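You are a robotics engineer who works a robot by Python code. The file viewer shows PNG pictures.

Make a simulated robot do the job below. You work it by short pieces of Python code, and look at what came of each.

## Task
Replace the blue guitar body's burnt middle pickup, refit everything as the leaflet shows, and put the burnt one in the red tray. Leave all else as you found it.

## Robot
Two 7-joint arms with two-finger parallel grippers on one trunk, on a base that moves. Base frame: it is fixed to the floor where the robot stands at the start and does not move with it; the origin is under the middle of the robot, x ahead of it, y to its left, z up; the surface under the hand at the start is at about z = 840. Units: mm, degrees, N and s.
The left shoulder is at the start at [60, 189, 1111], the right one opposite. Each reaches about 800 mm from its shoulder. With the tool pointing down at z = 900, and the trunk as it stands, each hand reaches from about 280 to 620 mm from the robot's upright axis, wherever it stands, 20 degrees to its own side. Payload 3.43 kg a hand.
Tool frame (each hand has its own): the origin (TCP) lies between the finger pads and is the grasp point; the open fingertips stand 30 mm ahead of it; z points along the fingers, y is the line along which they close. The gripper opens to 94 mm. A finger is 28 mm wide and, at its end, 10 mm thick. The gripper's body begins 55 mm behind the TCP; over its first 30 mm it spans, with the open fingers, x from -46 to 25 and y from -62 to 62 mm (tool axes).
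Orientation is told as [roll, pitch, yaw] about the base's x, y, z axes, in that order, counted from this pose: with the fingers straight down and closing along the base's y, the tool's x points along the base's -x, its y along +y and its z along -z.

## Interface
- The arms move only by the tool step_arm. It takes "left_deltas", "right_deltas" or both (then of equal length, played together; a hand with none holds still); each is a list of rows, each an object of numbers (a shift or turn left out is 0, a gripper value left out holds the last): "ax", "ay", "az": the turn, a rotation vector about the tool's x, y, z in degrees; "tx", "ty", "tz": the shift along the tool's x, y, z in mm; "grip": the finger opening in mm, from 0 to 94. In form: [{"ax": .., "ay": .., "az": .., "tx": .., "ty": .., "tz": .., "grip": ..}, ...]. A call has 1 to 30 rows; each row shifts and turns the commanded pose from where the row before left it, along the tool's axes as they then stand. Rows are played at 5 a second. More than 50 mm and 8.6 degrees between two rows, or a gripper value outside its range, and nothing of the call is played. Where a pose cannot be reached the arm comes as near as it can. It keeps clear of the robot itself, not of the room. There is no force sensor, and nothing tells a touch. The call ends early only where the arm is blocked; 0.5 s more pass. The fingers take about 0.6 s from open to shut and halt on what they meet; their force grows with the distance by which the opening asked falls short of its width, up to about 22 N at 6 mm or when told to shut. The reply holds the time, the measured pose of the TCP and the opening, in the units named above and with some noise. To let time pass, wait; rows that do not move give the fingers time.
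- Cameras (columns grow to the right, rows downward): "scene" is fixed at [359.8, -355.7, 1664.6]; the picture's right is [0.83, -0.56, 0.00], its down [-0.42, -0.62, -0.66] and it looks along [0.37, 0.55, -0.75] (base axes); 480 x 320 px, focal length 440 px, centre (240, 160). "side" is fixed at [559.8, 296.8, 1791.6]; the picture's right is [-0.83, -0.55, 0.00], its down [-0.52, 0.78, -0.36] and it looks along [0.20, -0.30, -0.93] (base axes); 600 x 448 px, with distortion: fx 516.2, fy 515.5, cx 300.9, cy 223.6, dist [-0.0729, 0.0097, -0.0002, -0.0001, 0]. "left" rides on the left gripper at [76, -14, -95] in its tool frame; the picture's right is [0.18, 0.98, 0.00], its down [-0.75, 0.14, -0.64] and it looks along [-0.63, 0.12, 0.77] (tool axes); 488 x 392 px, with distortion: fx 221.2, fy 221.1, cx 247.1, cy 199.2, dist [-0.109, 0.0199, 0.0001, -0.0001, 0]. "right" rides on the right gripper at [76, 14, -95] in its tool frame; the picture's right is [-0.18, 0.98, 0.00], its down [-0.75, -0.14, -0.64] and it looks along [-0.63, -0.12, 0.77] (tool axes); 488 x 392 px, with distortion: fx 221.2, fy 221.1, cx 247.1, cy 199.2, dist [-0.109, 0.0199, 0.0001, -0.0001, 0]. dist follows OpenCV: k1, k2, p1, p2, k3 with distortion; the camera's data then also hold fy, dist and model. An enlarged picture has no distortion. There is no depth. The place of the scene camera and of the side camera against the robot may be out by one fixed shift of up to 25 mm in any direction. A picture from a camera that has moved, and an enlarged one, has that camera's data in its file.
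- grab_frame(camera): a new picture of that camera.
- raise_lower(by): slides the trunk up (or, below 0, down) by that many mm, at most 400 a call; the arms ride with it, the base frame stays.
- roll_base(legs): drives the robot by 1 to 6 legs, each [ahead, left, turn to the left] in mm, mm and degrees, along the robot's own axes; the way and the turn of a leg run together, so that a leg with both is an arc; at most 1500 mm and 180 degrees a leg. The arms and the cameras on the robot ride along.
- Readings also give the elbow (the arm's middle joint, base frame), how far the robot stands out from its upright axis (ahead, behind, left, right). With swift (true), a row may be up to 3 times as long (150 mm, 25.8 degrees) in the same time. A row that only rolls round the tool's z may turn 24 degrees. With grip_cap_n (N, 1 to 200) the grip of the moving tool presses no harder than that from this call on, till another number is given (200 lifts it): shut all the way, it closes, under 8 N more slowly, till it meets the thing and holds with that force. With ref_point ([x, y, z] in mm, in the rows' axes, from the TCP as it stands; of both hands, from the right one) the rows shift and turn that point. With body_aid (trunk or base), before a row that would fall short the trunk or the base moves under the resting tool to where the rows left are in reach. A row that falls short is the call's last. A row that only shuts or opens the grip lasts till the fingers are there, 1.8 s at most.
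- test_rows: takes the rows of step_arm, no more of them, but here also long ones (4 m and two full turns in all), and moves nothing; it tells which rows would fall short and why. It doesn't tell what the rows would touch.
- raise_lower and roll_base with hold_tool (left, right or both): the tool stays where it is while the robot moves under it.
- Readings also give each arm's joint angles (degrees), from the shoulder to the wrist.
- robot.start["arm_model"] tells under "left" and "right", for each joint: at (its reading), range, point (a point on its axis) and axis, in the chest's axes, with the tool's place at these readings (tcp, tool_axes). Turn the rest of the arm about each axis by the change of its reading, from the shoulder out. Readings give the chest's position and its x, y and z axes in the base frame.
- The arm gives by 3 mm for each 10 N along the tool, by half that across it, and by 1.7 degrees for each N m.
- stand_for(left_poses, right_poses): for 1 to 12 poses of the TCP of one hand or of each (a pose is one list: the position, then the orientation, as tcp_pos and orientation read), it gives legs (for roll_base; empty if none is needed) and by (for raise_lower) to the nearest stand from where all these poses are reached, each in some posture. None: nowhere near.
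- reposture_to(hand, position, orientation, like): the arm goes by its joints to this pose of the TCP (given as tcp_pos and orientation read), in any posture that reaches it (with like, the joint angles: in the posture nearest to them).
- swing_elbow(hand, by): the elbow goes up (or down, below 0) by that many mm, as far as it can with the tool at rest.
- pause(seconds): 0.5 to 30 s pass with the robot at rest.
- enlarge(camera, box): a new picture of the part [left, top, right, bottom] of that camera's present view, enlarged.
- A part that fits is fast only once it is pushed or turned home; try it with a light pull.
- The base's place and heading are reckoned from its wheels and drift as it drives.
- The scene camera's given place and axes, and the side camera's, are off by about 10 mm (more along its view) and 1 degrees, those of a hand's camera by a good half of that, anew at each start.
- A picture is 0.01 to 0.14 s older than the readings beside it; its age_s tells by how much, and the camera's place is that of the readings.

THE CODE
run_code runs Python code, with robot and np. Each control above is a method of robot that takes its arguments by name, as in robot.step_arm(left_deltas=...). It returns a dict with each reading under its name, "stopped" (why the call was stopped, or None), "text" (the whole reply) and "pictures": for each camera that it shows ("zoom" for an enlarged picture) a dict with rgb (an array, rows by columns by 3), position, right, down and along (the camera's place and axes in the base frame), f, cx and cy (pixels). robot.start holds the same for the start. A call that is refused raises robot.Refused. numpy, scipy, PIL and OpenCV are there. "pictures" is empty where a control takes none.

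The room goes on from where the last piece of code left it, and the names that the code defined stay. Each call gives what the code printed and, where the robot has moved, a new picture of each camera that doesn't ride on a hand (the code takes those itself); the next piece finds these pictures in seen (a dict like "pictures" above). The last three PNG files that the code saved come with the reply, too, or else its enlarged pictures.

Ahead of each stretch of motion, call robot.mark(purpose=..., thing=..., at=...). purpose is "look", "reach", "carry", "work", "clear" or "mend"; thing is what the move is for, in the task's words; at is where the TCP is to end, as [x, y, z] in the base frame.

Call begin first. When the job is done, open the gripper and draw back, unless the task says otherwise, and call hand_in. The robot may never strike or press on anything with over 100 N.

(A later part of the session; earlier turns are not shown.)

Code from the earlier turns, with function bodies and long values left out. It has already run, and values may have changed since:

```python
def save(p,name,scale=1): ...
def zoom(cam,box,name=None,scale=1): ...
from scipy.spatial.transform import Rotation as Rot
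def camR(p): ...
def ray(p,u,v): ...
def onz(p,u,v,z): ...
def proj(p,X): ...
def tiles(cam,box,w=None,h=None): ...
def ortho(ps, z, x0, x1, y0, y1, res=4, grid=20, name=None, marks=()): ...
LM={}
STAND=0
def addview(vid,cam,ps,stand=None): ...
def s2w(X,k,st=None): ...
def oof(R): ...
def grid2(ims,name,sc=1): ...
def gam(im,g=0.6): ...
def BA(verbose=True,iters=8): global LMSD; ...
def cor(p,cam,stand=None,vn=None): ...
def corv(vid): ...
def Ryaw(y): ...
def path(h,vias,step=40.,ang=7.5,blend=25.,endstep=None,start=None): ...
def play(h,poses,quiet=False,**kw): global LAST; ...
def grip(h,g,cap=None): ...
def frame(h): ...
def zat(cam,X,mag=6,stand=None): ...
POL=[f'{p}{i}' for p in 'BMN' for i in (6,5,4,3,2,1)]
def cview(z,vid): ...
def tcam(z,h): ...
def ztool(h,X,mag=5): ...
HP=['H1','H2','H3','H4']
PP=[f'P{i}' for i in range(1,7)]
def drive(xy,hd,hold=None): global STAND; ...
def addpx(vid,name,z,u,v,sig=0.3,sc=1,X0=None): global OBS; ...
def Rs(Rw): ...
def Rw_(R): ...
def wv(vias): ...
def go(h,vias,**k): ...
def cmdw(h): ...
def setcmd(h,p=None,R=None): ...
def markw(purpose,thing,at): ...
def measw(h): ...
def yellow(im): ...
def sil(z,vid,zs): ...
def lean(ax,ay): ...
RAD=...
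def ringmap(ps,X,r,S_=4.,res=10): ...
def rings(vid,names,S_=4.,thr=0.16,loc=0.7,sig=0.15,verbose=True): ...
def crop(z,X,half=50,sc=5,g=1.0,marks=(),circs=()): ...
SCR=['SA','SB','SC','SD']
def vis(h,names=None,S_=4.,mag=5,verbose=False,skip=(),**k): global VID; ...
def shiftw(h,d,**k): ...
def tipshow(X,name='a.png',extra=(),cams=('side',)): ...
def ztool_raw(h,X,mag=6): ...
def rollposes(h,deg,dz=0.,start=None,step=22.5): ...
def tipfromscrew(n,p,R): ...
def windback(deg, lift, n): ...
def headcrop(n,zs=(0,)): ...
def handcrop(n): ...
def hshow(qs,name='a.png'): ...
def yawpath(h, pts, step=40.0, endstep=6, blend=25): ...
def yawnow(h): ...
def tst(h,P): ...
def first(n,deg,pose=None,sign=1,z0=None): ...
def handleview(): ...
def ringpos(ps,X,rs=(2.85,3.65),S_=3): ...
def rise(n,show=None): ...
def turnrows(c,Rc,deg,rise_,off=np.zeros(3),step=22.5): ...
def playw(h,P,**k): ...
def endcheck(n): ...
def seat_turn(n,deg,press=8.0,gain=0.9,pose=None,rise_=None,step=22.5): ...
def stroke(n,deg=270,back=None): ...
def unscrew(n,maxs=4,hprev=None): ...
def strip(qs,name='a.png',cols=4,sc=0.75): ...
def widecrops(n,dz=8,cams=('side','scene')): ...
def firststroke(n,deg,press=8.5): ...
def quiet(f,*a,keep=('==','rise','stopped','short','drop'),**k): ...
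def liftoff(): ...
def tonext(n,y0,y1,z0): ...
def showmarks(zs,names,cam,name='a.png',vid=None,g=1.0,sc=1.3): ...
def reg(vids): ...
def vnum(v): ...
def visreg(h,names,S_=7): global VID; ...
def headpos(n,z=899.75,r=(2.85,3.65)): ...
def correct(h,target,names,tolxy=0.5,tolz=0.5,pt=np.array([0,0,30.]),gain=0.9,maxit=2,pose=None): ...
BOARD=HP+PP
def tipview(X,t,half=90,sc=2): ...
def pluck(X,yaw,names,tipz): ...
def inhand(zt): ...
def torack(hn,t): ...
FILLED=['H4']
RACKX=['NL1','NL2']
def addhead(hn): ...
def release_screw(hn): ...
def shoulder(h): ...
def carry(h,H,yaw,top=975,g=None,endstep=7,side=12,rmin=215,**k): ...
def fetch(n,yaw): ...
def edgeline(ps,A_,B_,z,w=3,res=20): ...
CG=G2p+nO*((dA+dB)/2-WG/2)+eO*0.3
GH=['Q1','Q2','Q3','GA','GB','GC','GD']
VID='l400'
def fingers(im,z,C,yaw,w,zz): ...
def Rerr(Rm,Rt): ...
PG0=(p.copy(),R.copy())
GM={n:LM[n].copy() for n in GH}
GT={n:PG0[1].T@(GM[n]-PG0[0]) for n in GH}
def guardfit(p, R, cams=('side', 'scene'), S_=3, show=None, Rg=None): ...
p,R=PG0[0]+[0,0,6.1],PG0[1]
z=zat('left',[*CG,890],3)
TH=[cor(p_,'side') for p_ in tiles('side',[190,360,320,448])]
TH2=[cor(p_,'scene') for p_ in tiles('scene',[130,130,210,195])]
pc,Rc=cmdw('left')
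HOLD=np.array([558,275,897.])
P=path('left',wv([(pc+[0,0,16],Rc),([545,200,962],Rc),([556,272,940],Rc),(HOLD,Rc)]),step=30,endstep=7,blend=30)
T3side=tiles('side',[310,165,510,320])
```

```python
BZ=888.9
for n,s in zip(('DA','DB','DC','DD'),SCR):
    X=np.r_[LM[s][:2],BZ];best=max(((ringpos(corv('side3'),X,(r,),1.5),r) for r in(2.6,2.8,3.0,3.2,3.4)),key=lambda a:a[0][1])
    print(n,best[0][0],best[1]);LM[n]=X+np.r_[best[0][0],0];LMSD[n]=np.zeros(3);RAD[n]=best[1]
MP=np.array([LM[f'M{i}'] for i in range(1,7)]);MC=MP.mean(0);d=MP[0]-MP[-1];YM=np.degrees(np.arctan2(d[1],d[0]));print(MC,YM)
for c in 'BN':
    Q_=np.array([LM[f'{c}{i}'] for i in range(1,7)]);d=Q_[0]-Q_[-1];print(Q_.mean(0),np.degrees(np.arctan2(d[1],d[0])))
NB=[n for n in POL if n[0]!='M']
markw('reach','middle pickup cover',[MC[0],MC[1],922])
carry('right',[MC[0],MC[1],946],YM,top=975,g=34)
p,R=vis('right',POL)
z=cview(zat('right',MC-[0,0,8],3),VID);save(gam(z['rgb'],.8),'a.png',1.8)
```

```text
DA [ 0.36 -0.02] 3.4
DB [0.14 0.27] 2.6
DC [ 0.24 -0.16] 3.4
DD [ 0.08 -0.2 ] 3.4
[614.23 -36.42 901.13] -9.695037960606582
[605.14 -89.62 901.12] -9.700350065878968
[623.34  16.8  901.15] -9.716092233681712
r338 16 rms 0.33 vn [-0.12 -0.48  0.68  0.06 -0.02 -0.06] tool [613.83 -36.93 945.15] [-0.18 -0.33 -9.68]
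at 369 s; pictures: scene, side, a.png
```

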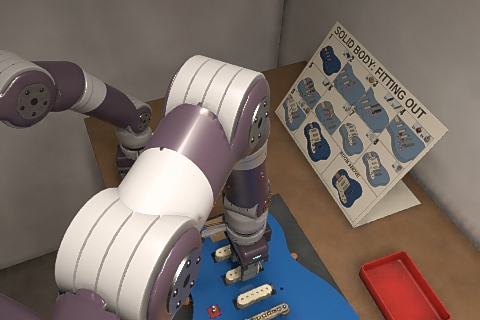

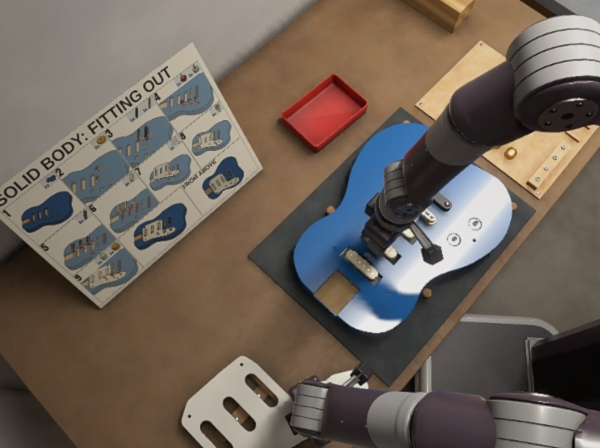

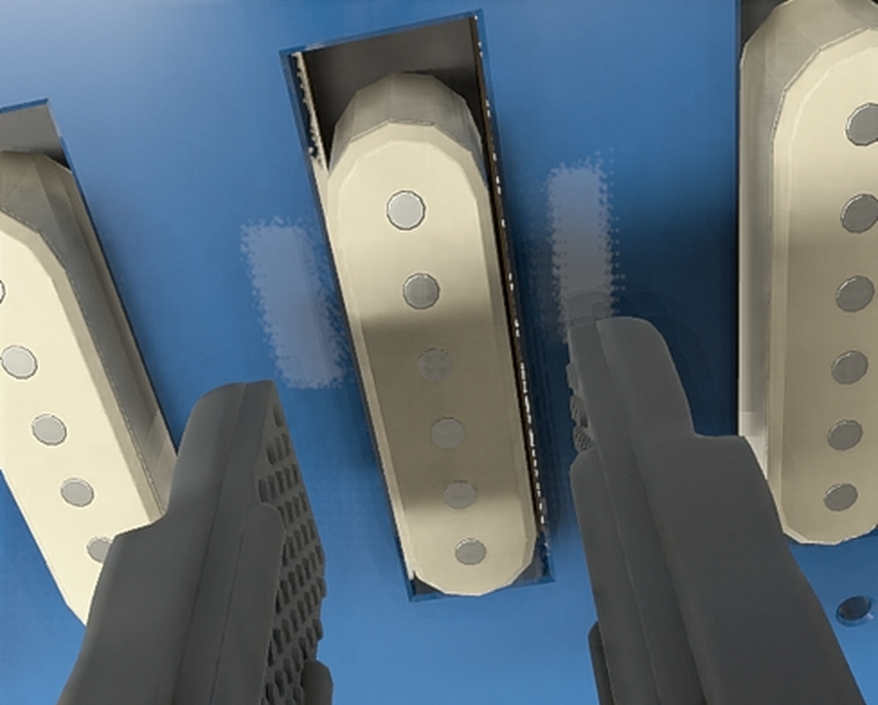

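```python
CAV=np.array([onz(z,u/1.8,v/1.8,BZ) for u,v in((279,52),(482,9),(554,581),(409,600))]);print(CAV,CAV.mean(0),np.linalg.norm(CAV[0]-CAV[1]),np.linalg.norm(CAV[1]-CAV[2]))
def descend(h,T,yaw,pose,pt=np.array([0,0,30.]),step=10,g=None,Rt=None):
    p,R=pose;pc,Rc=cmdw(h);Rt=Ryaw(yaw) if Rt is None else Rt;Rn=Rot.from_rotvec(0.8*Rot.from_matrix(Rt@R.T).as_rotvec()).as_matrix()@Rc
    e=np.array(T)-(p+Rt@pt)
    go(h,[(pc+[e[0],e[1],e[2]*0.4],Rn,g),(pc+e,Rn,g)],step=step,endstep=4,blend=6,quiet=True)
descend('right',[MC[0],MC[1],891.3],YM,(p,R),g=30)
p,R=correct('right',[MC[0],MC[1],891.3],POL,tolxy=1.0,tolz=1.0,maxit=1)
grip('right',0)
p,R=vis('right',NB);COV=(p.copy(),R.copy());print('cover in tool',R.T@(MC-p))
markw('work','middle pickup cover',[MC[0],MC[1],955])
shiftw('right',[0,0,32],step=7,endstep=8)
p,R=vis('right',NB)
z=cview(zat('right',MC+[0,0,5],3),VID);save(gam(z['rgb'],.8),'a.png',1.6)
```

```text
[[569.7  -41.33 888.9 ]
 [573.74 -16.97 888.9 ]
 [659.03 -31.83 888.9 ]
 [654.5  -55.89 888.9 ]] [614.24 -36.51 888.9 ] 24.690713550669983 86.57199269852653
err [-0.28 -0.21  0.53] [-0.08  0.07 -9.67]
t 370.6 right pos [617.7 -45.5 921.2] err [-0.6   0.24 -0.95] ori [0.1, 0.3, -11.2] cmd [  0.14   0.27 -11.12] w 19.3 q [-1.7, 54.4, 16.5, 96.9, 0.8, 12.2, 40.6]
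r340 6 rms 0.21 vn [-0.81  1.   -0.79 -0.14 -0.11 -0.05] tool [614.8  -36.42 920.85] [-0.1   0.08 -9.66]
cover in tool [ 0.54 -0.06 19.72]
t 372.0 right pos [618.  -45.8 954. ] err [-0.3  -0.06 -0.15] ori [0.0, 0.3, -11.2] cmd [  0.14   0.27 -11.12] w 19.3 q [-1.6, 49.1, 15.9, 100.2, 0.7, 14.8, 40.7]
r341 12 rms 0.26 vn [ 0.12 -0.17 -0.08 -0.   -0.03 -0.08] tool [614.15 -36.77 953.64] [ 0.05  0.3  -9.65]
at 372 s; pictures: scene, side, a.png
```

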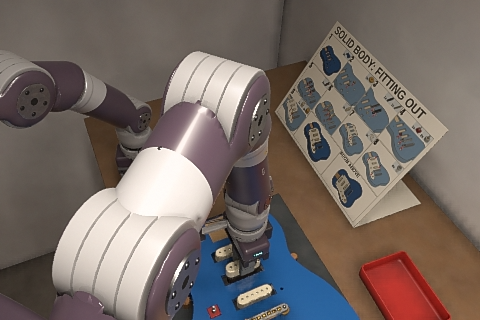

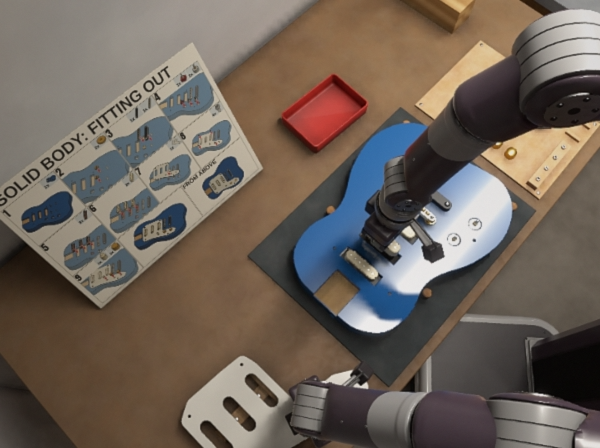

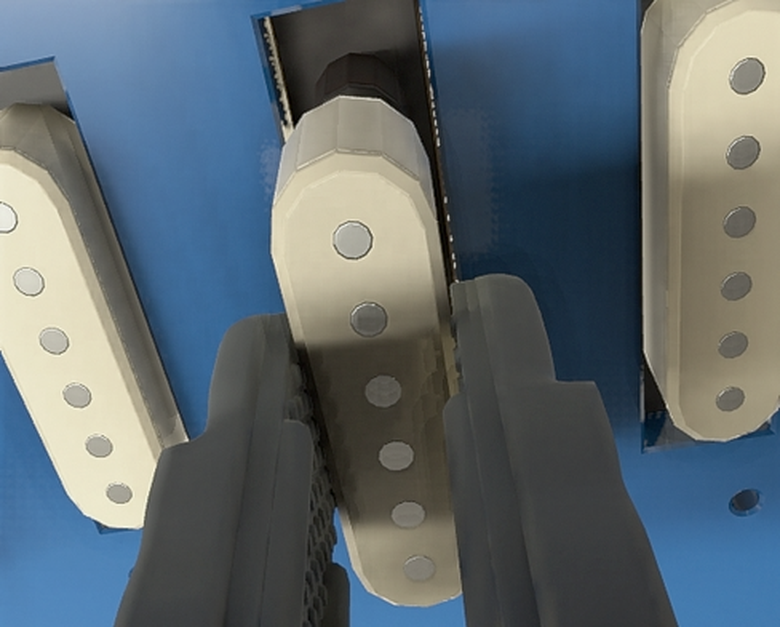

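```python
def onplane(c,u,v,n,d0):
    o,d=ray(c,u,v);return o+d*(d0-o@n)/(d@n)
def toolring(h,X,r,S_=3,z=None):
    z=z or ztool(h,X,6);F=np.diag([-1.,1,-1]);q=dict(z);q['position']=F@z['position'];q['right'],q['down'],q['along']=(camR(z)@F)
    d,s=ringpos([q],F@np.array(X,float),(r,),S_);return np.array(X)+[-d[0],d[1],0],s
def polesin(h,zt,r=2.33,x0=0,S_=3):
    Z=[ztool(h,[18,0,zt],5),ztool(h,[-15,0,zt],5)];out=[]
    for i,x in enumerate(np.linspace(26,-26,6)):
        X,s=toolring(h,[x+x0,0,zt],r,S_,Z[i//3]);out.append(np.r_[X,s])
    out=np.array(out);ok=out[:,3]>0.2;xs=np.linspace(26,-26,6)
    a=np.polyfit(xs[ok],out[ok,0],1);b=np.polyfit(xs[ok],out[ok,1],1)
    print('poles',out[:,3],'scale %.4f x0 %.2f y0 %.2f yaw %.2f'%(a[0],a[1],b[1],np.degrees(b[0])));return a,b
print('spacing',np.linalg.norm(MP[0]-MP[-1])/5)
a,b=polesin('right',19.7,x0=0.5)
zt=tcam(z,'right')
for uv in((358,96),(365,150),(370,170)): print(onplane(zt,uv[0]/1.6,uv[1]/1.6,np.array([1.,0,0]),36.0+a[1]-0.5))
print(onplane(zt,370/1.6,170/1.6,np.array([0,0,1.]),20.2),onplane(zt,365/1.6,150/1.6,np.array([0,0,1.]),21.5))
```

```text
spacing 10.397772600659529
poles [0.29 0.21 0.31 0.32 0.24 0.18] scale 0.9993 x0 0.58 y0 -0.04 yaw -0.01
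[36.08  2.3  41.17]
[36.08  3.16 20.86]
[36.08  3.69 14.41]
[34.02  3.35 20.2 ] [35.86  3.12 21.5 ]
at 372 s; pictures: 1917_zoom.png, 1919_zoom.png
```

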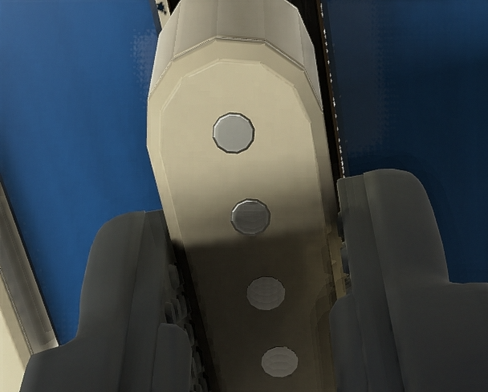

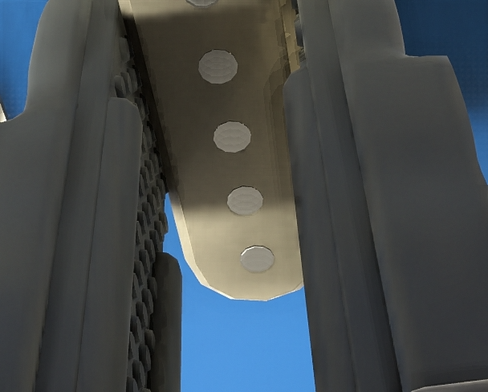

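```python
print(LM['PB1'],LM['PB2'],LM['PB3'],LM['P1'],LM['NL1'],LM['NL3'])
CP=np.array([600,-470.]);markw('carry','middle pickup cover',[*CP,886.5])
carry('right',[*CP,898],YM,top=968)
p,R=measw('right');print(p,cmdw('right')[0])
dz=p[2]-886.3
shiftw('right',[0,0,-dz],step=6,endstep=3)
markw('clear','middle pickup cover',[*CP,950])
grip('right',33)
CPARK=measw('right')
z=ztool('right',[0,0,28],3)
markw('reach','burnt middle pickup',[MC[0],MC[1],922])
carry('right',[MC[0],MC[1],944],YM,top=965,g=30)
p,R=vis('right',NB)
z2=cview(zat('right',MC-[0,0,8],3),VID);grid2([gam(z['rgb'],.8),gam(z2['rgb'],.7)],'a.png',1.3)
```

```text
[ 509.01 -442.94  845.62] [ 439.54 -490.8   845.77] [ 520.85 -461.08  847.5 ] [ 501.82 -460.89  867.69] [ 401.29 -332.83  845.11] [ 668.03 -611.92  845.13]
[ 600.96 -470.76  897.54] [ 600. -470.  898.]
t 376.4 right pos [ 593.5 -480.8  888.7] err [ 0.59 -1.47  1.94] ori [-0.2, -0.1, -11.2] cmd [  0.     0.   -11.12] w 19.3 q [66.9, 59.8, 17.9, 90.9, -0.4, 11.3, -26.7]
t 377.2 right pos [ 593.3 -480.6  888.2] err [ 0.39 -1.27  1.44] ori [-0.1, 0.1, -11.1] cmd [  0.     0.   -11.12] w 33.5 q [66.8, 59.9, 17.8, 90.8, -0.6, 11.4, -26.5]
r342 11 rms 0.26 vn [-0.65 -0.21  0.19  0.03 -0.12 -0.05] tool [612.12 -36.54 942.2 ] [-0.27 -0.16 -9.7 ]
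at 381 s; pictures: scene, side, a.png
```

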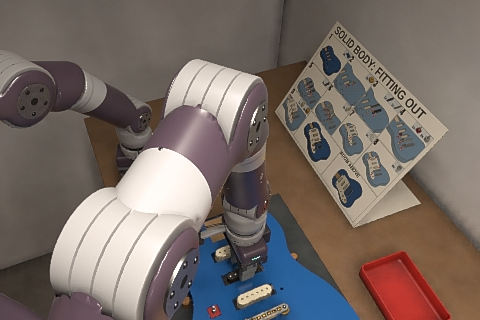

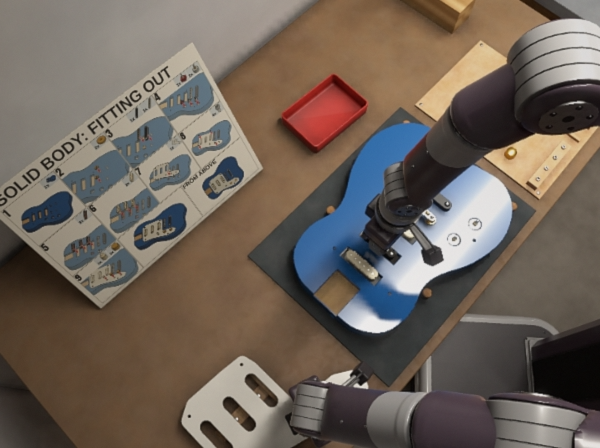

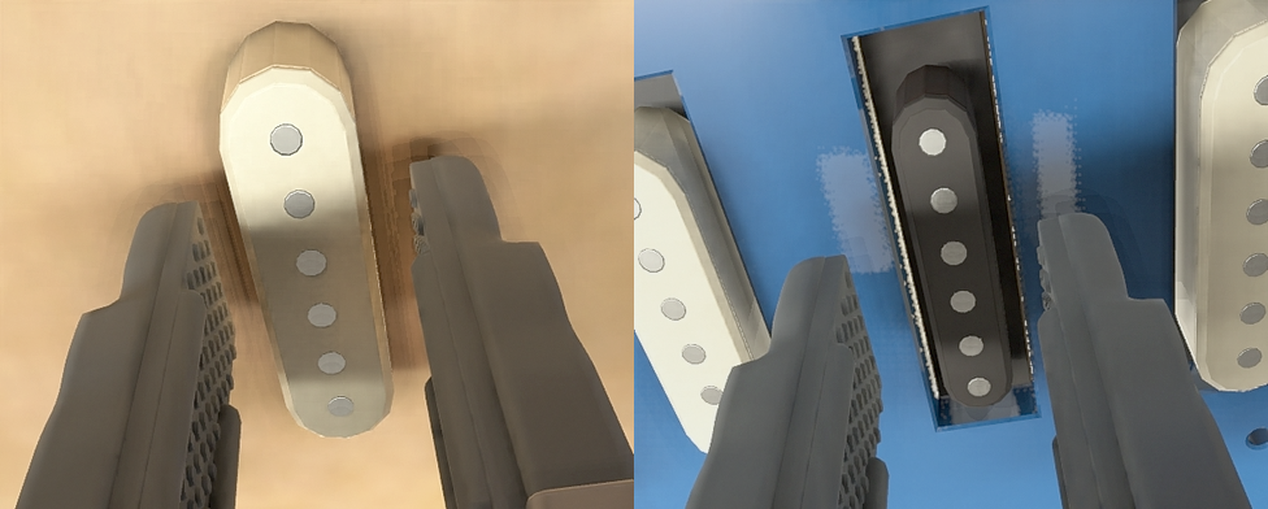

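```python
def polesw(ps,C,yaw,r=2.4,S_=3):
    u=np.array([np.cos(np.radians(yaw)),np.sin(np.radians(yaw)),0]);xs=np.linspace(-26,26,6);out=[]
    for x in xs:
        X=np.array(C)+u*x;d,s=ringpos(ps,X,(r,),S_);out.append(np.r_[X[:2]+d,s])
    out=np.array(out);ok=out[:,2]>0.2;a=np.polyfit(xs[ok],out[ok,0],1);b=np.polyfit(xs[ok],out[ok,1],1);sc=np.hypot(a[0],b[0])
    o=ps[0]['position'];C1=o+(np.array([a[1],b[1],C[2]])-o)/sc
    print('poles',out[:,2],'scale %.4f'%sc,'centre at given z',a[1].round(2),b[1].round(2),'by scale',C1,'yaw %.2f'%np.degrees(np.arctan2(b[0],a[0])))
    return np.array([a[1],b[1],C[2]]),C1,np.degrees(np.arctan2(b[0],a[0]))
zz=[cview(zat('right',MC+[dx,0,-2],5),VID) for dx in(-16,16)]
_,BP,YB=polesw(zz,[MC[0],MC[1],899.2],YM)
descend('right',[MC[0],MC[1],891.3],YM,(p,R),g=27)
p,R=correct('right',[MC[0],MC[1],891.3],NB,tolxy=1.0,tolz=1.0,maxit=1)
grip('right',0)
p,R=vis('right',NB);PU=(p.copy(),R.copy());print('pickup in tool',R.T@(BP-p))
markw('work','burnt middle pickup',[MC[0],MC[1],955])
shiftw('right',[0,0,32],step=7,endstep=8)
p,R=vis('right',NB)
z=cview(zat('right',MC+[-5,0,5],2.6),VID);save(gam(z['rgb'],.7),'a.png',1.6)
```

```text
poles [0.18 0.29 0.35 0.35 0.35 0.35] scale 0.9896 centre at given z 613.3 -36.1 by scale [614.07 -36.34 897.77] yaw -9.63
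err [ 0.51  1.11 -1.79] [-0.18 -0.11 -9.67]
err [-0.83 -0.12  0.53] [-0.22 -0.13 -9.68]
t 382.8 right pos [618.3 -45.5 921.4] err [-2.19 -0.31 -0.09] ori [-0.2, 0.0, -11.0] cmd [  0.22   0.13 -11.11] w 14.0 q [-1.9, 52.2, 21.1, 93.7, -0.9, 13.0, 42.5]
r345 12 rms 0.29 vn [ 0.41  0.4  -0.16  0.01 -0.04 -0.05] tool [614.62 -35.88 920.86] [-0.25 -0.09 -9.67]
pickup in tool [ 0.5  -0.44 23.09]
t 384.2 right pos [618.5 -45.9 953.8] err [-1.99 -0.71  0.31] ori [-0.2, -0.1, -11.0] cmd [  0.22   0.13 -11.11] w 14.1 q [-1.8, 46.9, 20.4, 97.0, -0.8, 15.6, 42.2]
r346 6 rms 0.14 vn [ 0.27  0.98 -0.03 -0.16  0.03 -0.01] tool [615.17 -36.49 953.09] [-0.28 -0.2  -9.6 ]
at 384 s; pictures: scene, side, a.png
```

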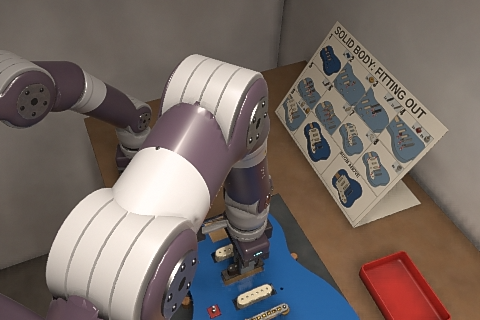

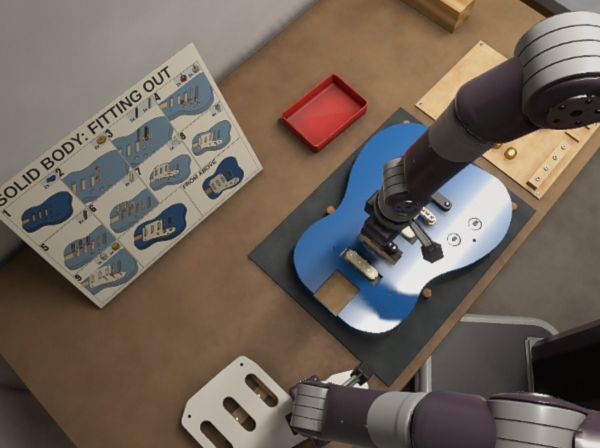

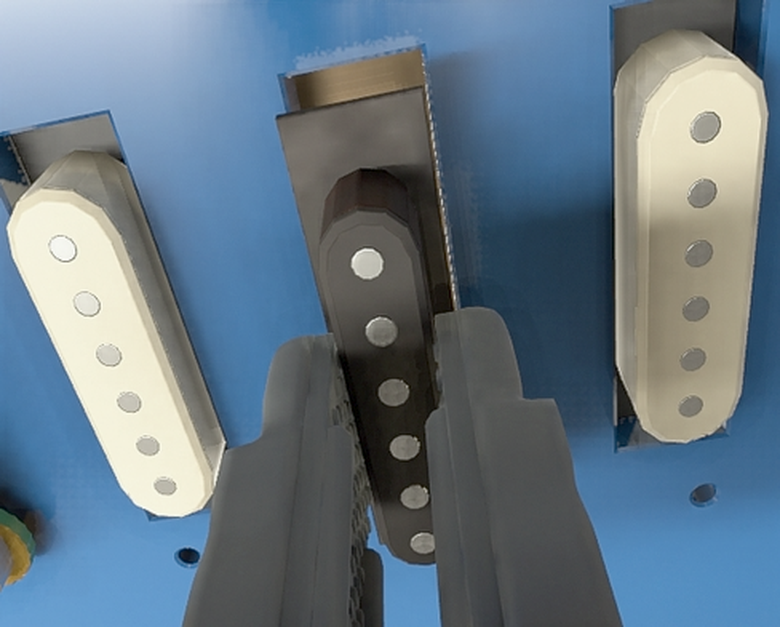

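```python
import inspect
s1=robot.grab_frame(camera='scene')['pictures']['scene']; s2=robot.grab_frame(camera='side')['pictures']['side']; s3=robot.grab_frame(camera='right')['pictures']['right']
save(s1,'a.png',2); save(s2,'b.png',2); save(s3,'c.png',2)
```

```text
at 384 s; pictures: a.png, b.png, c.png
```

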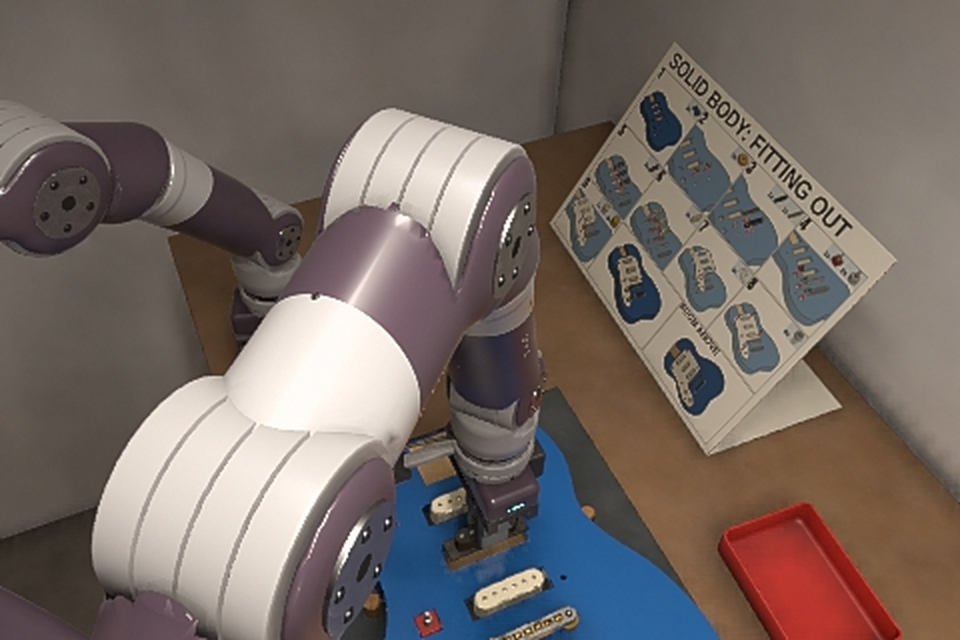

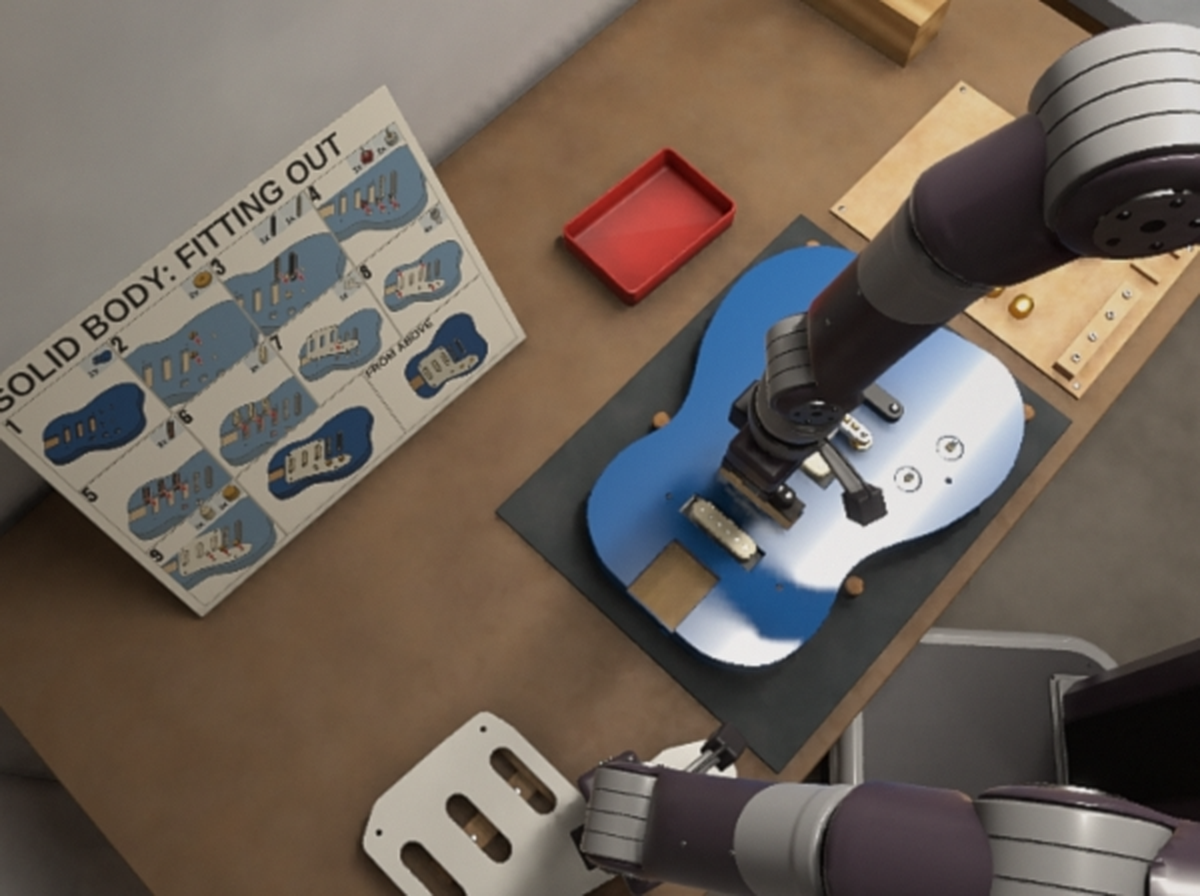

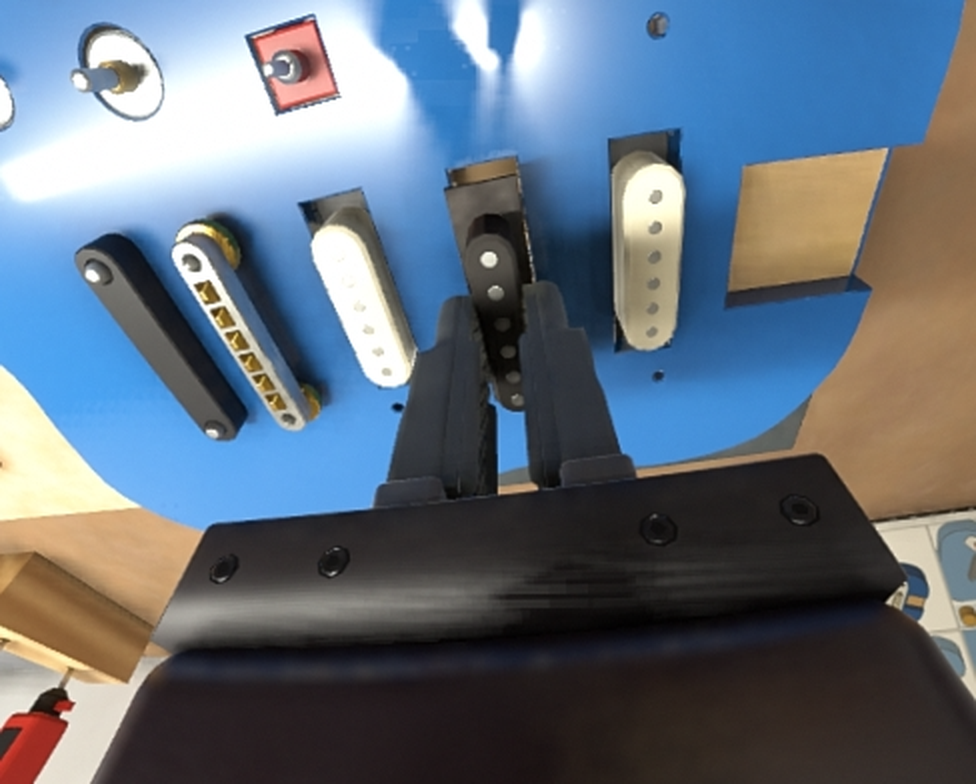

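```python
ps=[cor(p,'side') for p in tiles('side',[270,60,380,160])] if False else None
zs=[cor(zat('side',[867,-243,860],4),'side')]
ortho(zs,868,770,960,-350,-140,res=4,grid=20,name='a.png')
print(cmdw('right')[0],yawnow('right'),shoulder('right'))
```

```text
[616.8  -35.31 953.49] -9.690133523488516 [ 290.94 -237.25 1272.83]
at 384 s; pictures: a.png
```

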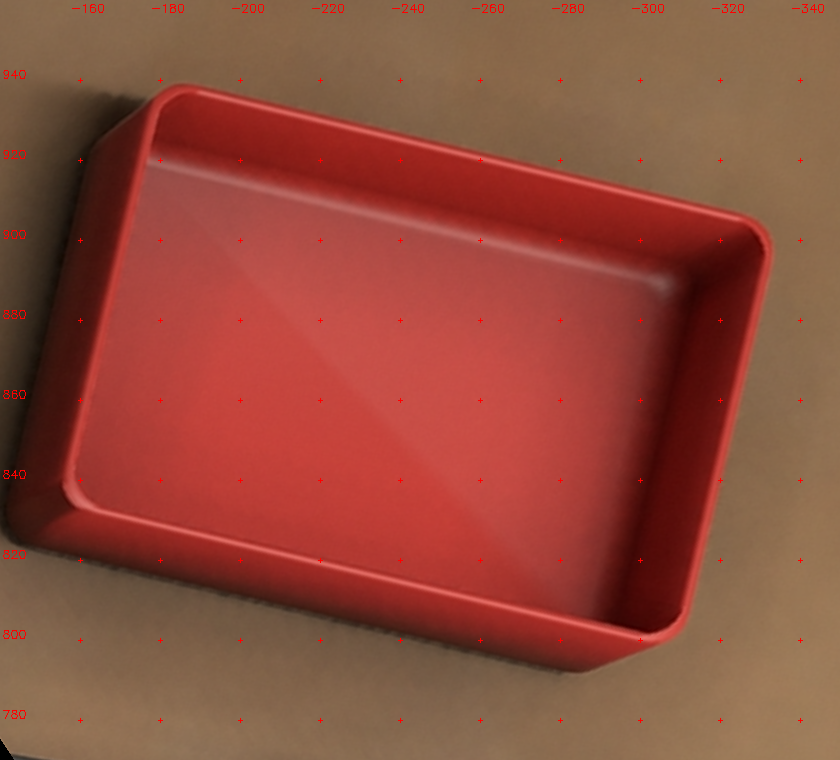

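```python
def plan_tray(X,yaw,top=975):
    p0=cmdw('right')[0];X=np.array(X,float);y0=yawnow('right')
    v1=p0+(X-p0)*0.06;v1[2]=top;v2=p0+(X-p0)*0.8;v2[2]=top-10;v3=X.copy();v3[2]=925
    return path('right',wv([(v1,y0+(yaw-y0)*.04),(v2,y0+(yaw-y0)*.85),(v3,yaw),(X,yaw)]),blend=35,endstep=5,ang=8)
for X,yaw in [((860,-245,888),-103),((852,-246,888),-103),((846,-248,888),-103),((852,-246,888),77),((846,-248,888),77),((866,-243,888),-13)]:
    print(X,yaw,end=' ');tst('right',plan_tray(X,yaw))
```

```text
(860, -245, 888) -103 16 right hand would fall short: row 13, 14 (row 13: joint 6 at its end (1 is at the shoulder); short by 6.0 mm and 1.0 degrees; no clear posture reaches the last pose from here; it does with the base 100.0 mm ahead and 0.0 to the left; it does with the tool turned by [-4.0, -15.0, 0.0] degrees about th
(852, -246, 888) -103 16 right hand would fall short: row 16 (row 16: joint 6 at its end (1 is at the shoulder); short by 7.0 mm and 0.0 degrees; the last pose is in reach with the trunk moved by -50.0 mm; with body_aid the robot looks for a place from which the rows are in reach)
(846, -248, 888) -103 16 every row is in reach
(852, -246, 888) 77 15 right hand would fall short: row 14 (row 14: joint 6 at its end (1 is at the shoulder); short by 7.0 mm and 0.0 degrees; the last pose is in reach with the trunk moved by -50.0 mm; with body_aid the robot looks for a place from which the rows are in reach)
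(846, -248, 888) 77 15 every row is in reach
(866, -243, 888) -13 12 right hand would fall short: row 9, 10 (row 9: joint 6 at its end (1 is at the shoulder); short by 14.0 mm and 0.0 degrees; no clear posture reaches the last pose from here; it does with the base 100.0 mm ahead and 0.0 to the left; it does with the tool turned by [15.0, -26.0, 0.0] degrees about the
at 384 s; pictures: scene, side
```

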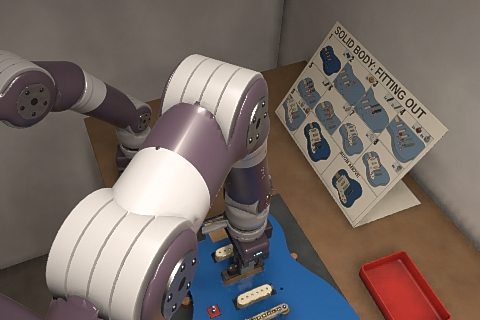

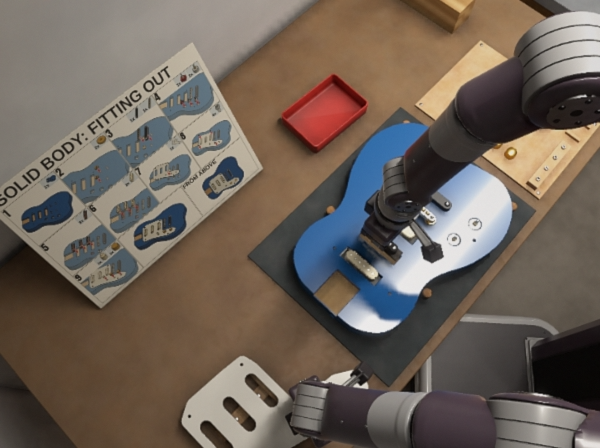

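```python
XT=np.array([845.,-247,886.5]);markw('carry','burnt pickup',XT)
P=plan_tray(XT,77)
for q in P: print(s2w(q[0],STAND).round(0),round(oof(Rw_(q[1]))[2]),end=' | ')
p0=cmdw('right')[0];y0=yawnow('right');H=XT.copy();H[2]=920
v1=p0+(H-p0)*0.06;v1[2]=972;v2=p0+(H-p0)*0.82;v2[2]=958
P=path('right',wv([(v1,y0+3),(v2,66),(H,77)]),blend=35,endstep=8,ang=8)
if tst('right',P): play('right',P)
fr=frame('right');save(fr,'c.png',2)
zs=[cor(zat('side',[850,-243,870],4),'side'),cor(zat('scene',[850,-243,870],4),'scene')]
save(zs[0],'a.png');save(zs[1],'b.png',1.3)
```

```text
[630. -47. 971.] -7 | [648. -64. 974.] 1 | [667. -82. 973.] 9 | [ 686. -100.  972.] 17 | [ 705. -117.  971.] 25 | [ 724. -135.  969.] 33 | [ 743. -152.  968.] 40 | [ 762. -170.  967.] 48 | [ 780. -187.  966.] 56 | [ 798. -204.  961.] 64 | [ 824. -228.  943.] 71 | [ 842. -244.  923.] 77 | [ 845. -247.  904.] 77 | [ 845. -247.  893.] 77 | [ 845. -247.  886.] 77 | 14 every row is in reach
t 388.1 right pos [ 842.2 -264.5  918.1] err [-1.17 -2.02 -1.9 ] ori [-0.3, -0.1, 75.6] cmd [ 0.    0.   75.58] w 14.1 q [31.1, 85.0, -0.4, 43.9, 0.0, 51.1, -78.1]
at 388 s; pictures: scene, side, c.png, a.png, b.png
```

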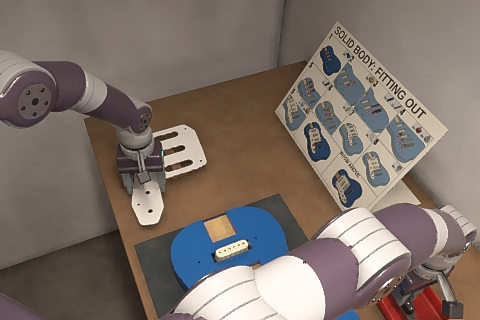

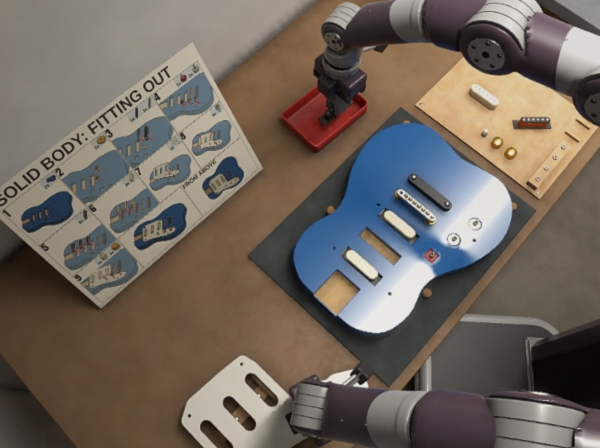

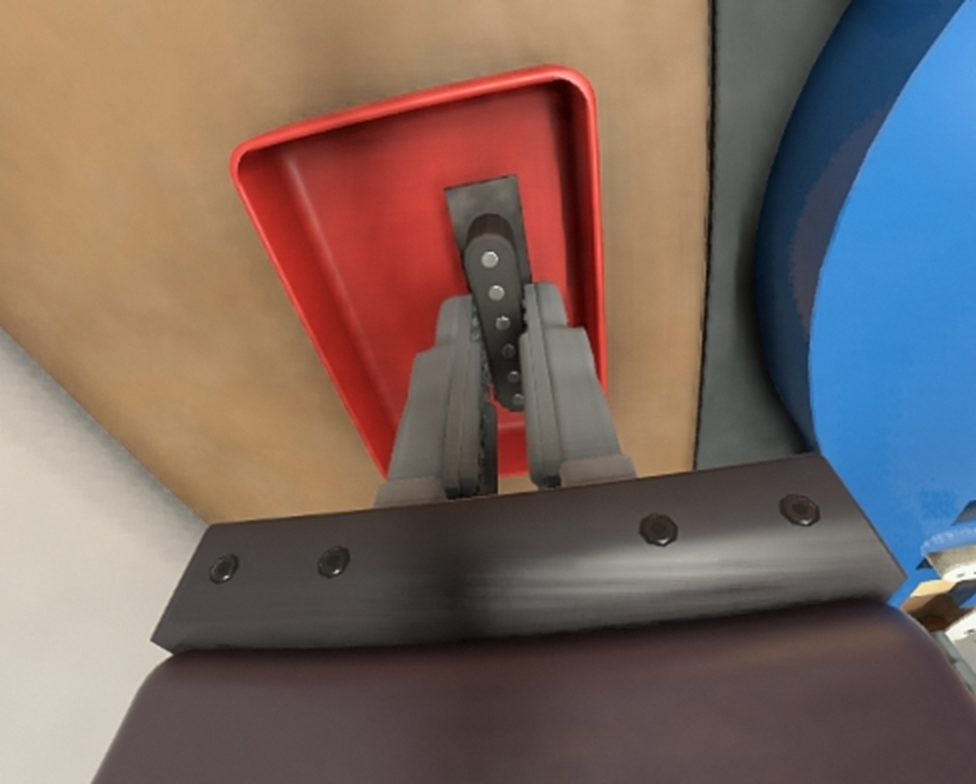

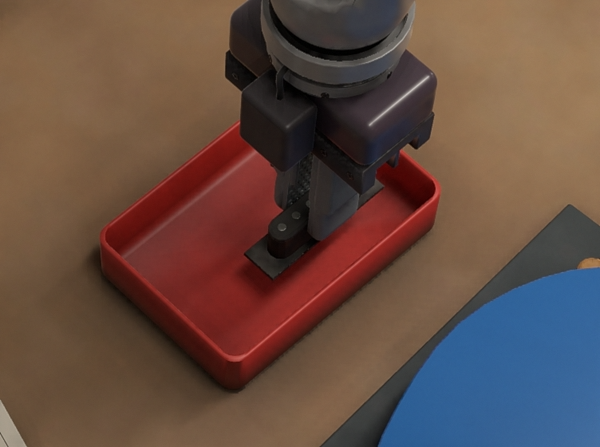

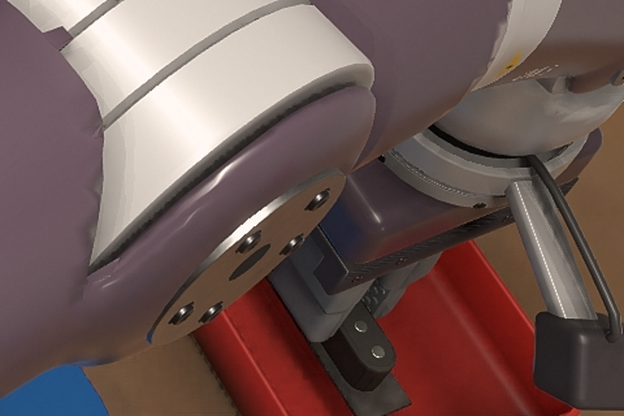

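```python
fc=cor(frame('right'),'right');p,R=measw('right');print(p)
a=ortho([fc],868,790,920,-340,-200,res=4,grid=20,name='a.png',marks=[p])
z1=cor(zat('side',[614,-36,885],6),'side');z2=cor(zat('side',[480,-476,860],6),'side')
z3=cor(zat('side',[560,-440,860],6),'side')
z4=zoom('side',[60,180,160,255]);z5=zoom('side',[40,230,140,305])
grid2([z1,z2,z3,z5],'b.png',1.2)
```

```text
[ 844.55 -248.91  918.88]
at 388 s; pictures: a.png, b.png
```

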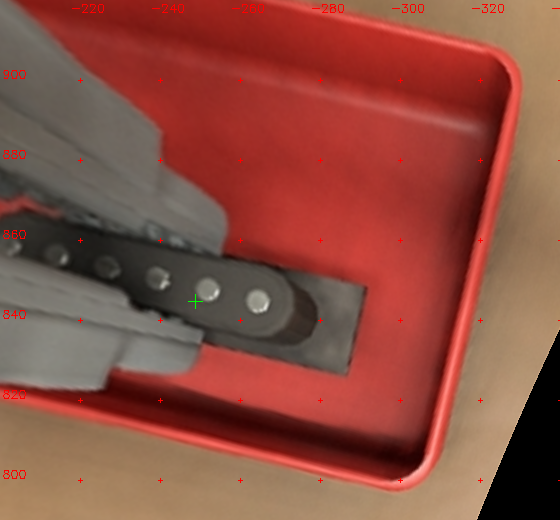

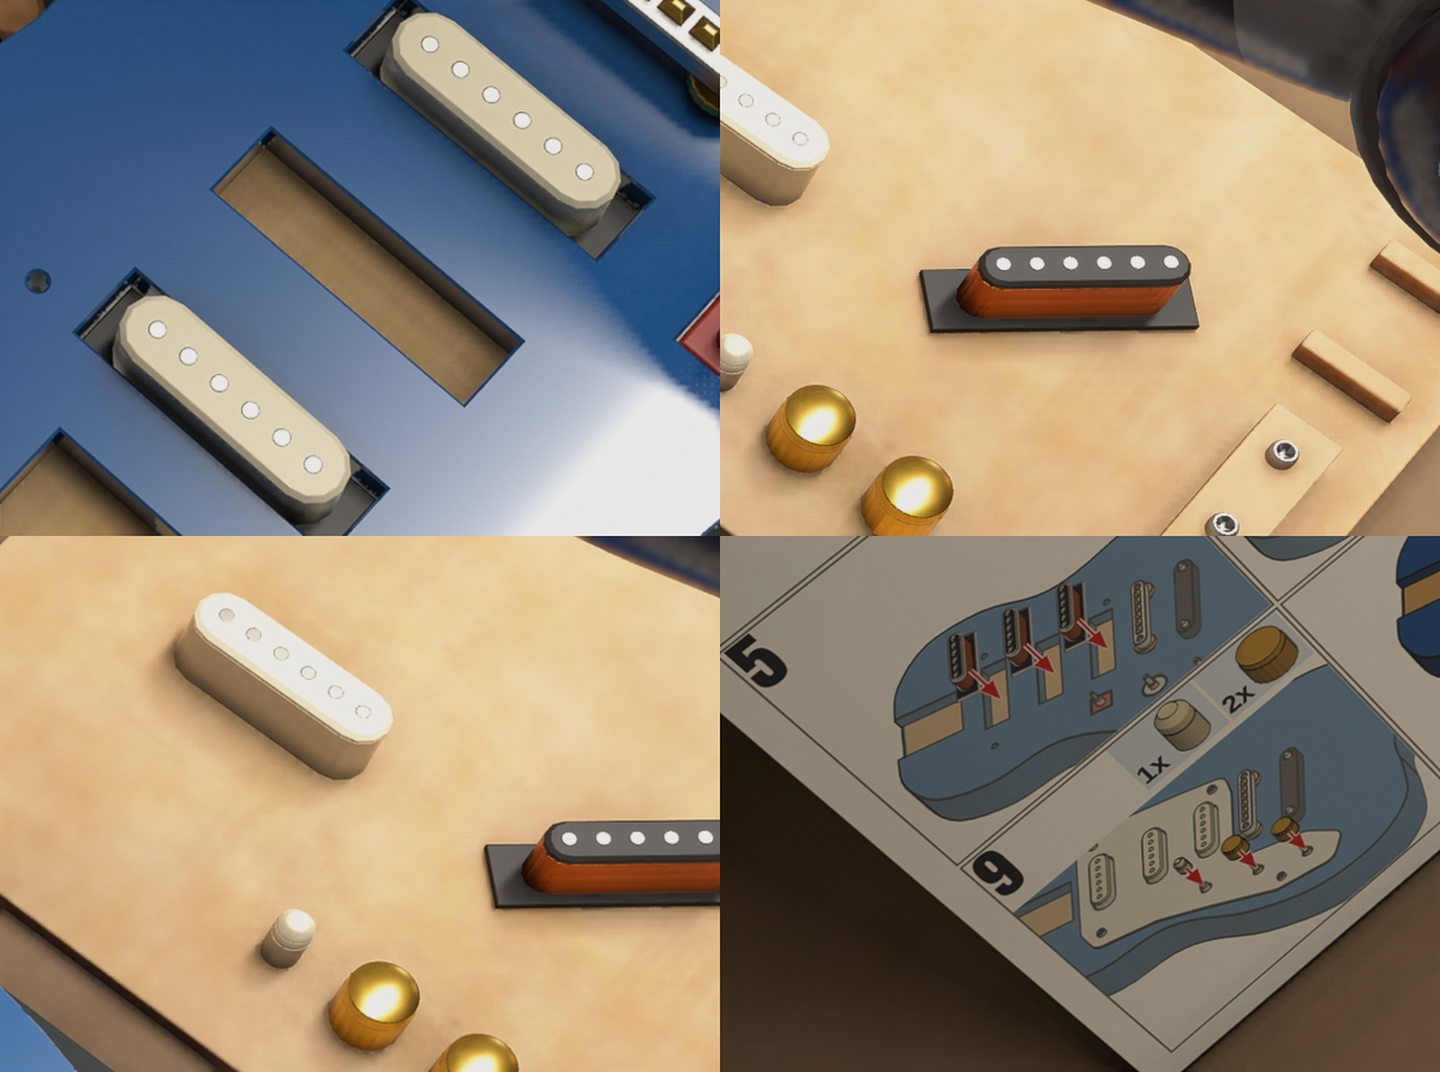

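```python
go('right',[([846,-247,887.5],77)],step=16,endstep=4)
print(measw('right')[0]);a,b=polesin('right',23.1)
zs=[cor(zat('side',[850,-243,860],6),'side')]
save(zs[0],'a.png',1.3)
```

```text
t 389.2 right pos [ 843.  -263.6  887.9] err [-1.37 -1.1   0.4 ] ori [-0.3, -0.2, 75.6] cmd [ 0.    0.   75.58] w 14.1 q [31.0, 92.1, -2.1, 37.3, 0.1, 52.3, -78.1]
[ 844.49 -247.97  888.41]
poles [0.26 0.26 0.34 0.34 0.32 0.26] scale 1.0037 x0 0.62 y0 -0.10 yaw 0.05
at 389 s; pictures: scene, side, a.png
```

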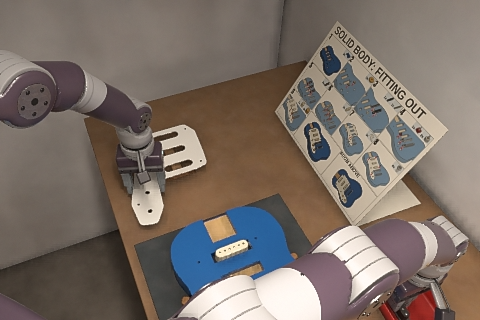

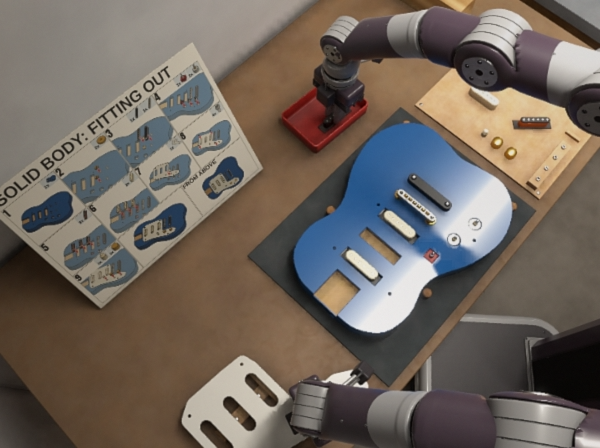

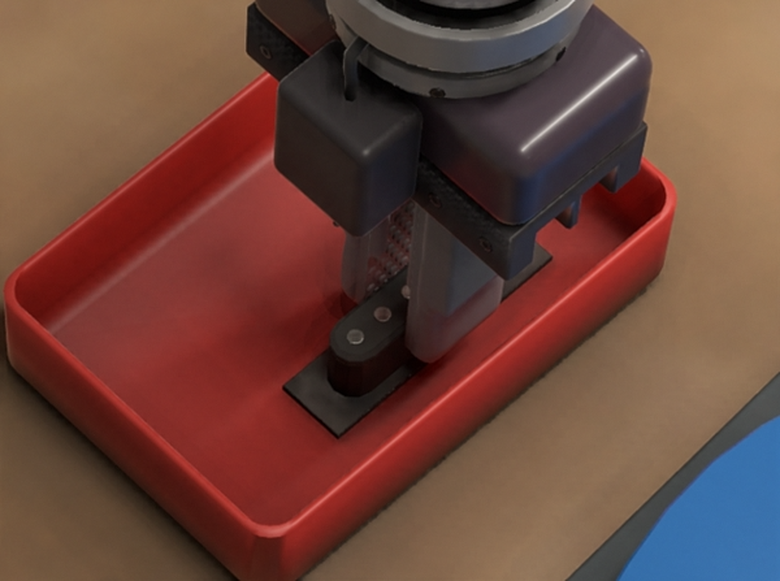

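```python
p0,R0=cmdw('right');markw('clear','burnt pickup',p0+[0,0,45])
playw('right',[(p0+[0,0,-1.5],R0),(p0+[0,0,-1.5],R0,24)],quiet=True)
print(measw('right')[0]);a,b=polesin('right',23.1)
PN=np.mean([LM['P%d'%i] for i in range(1,7)],0);d=LM['P1']-LM['P6'];YN=np.degrees(np.arctan2(d[1],d[0]));print(PN,YN)
H=PN+[0,0,48];markw('reach','new pickup',PN+[0,0,23])
p0=cmdw('right')[0];v0=p0+[0,0,32];v1=p0+(H-p0)*0.08;v1[2]=945;v2=p0+(H-p0)*0.92;v2[2]=945
P=path('right',wv([(v0,77,24),(v1,75,25),(v2,YN+2,30),(H,YN,30)]),blend=30,endstep=7)
if tst('right',P): play('right',P)
print(BOARD,RACKX,FILLED,PP,HP)
```

```text
[ 845.95 -247.44  887.03]
poles [0.27 0.28 0.34 0.3  0.3  0.3 ] scale 1.0215 x0 -0.34 y0 0.76 yaw 0.03
[ 480.36 -475.57  867.69] 34.36467635320326
24 every row is in reach
t 395.9 right pos [ 474.5 -483.9  916. ] err [ 1.33 -1.97  0.31] ori [0.1, 0.1, 110.1] cmd [ 0.    0.   32.94] w 29.1 q [81.2, 42.2, 34.7, 102.7, -4.6, 0.2, -158.1]
['H1', 'H2', 'H3', 'H4', 'P1', 'P2', 'P3', 'P4', 'P5', 'P6'] ['NL1', 'NL2', 'RH4', 'RH3', 'RH2', 'RH1'] ['H4', 'H3', 'H2', 'H1'] ['P1', 'P2', 'P3', 'P4', 'P5', 'P6'] ['H1', 'H2', 'H3', 'H4']
at 396 s; pictures: scene, side, 2020_zoom.png, 2022_zoom.png
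```

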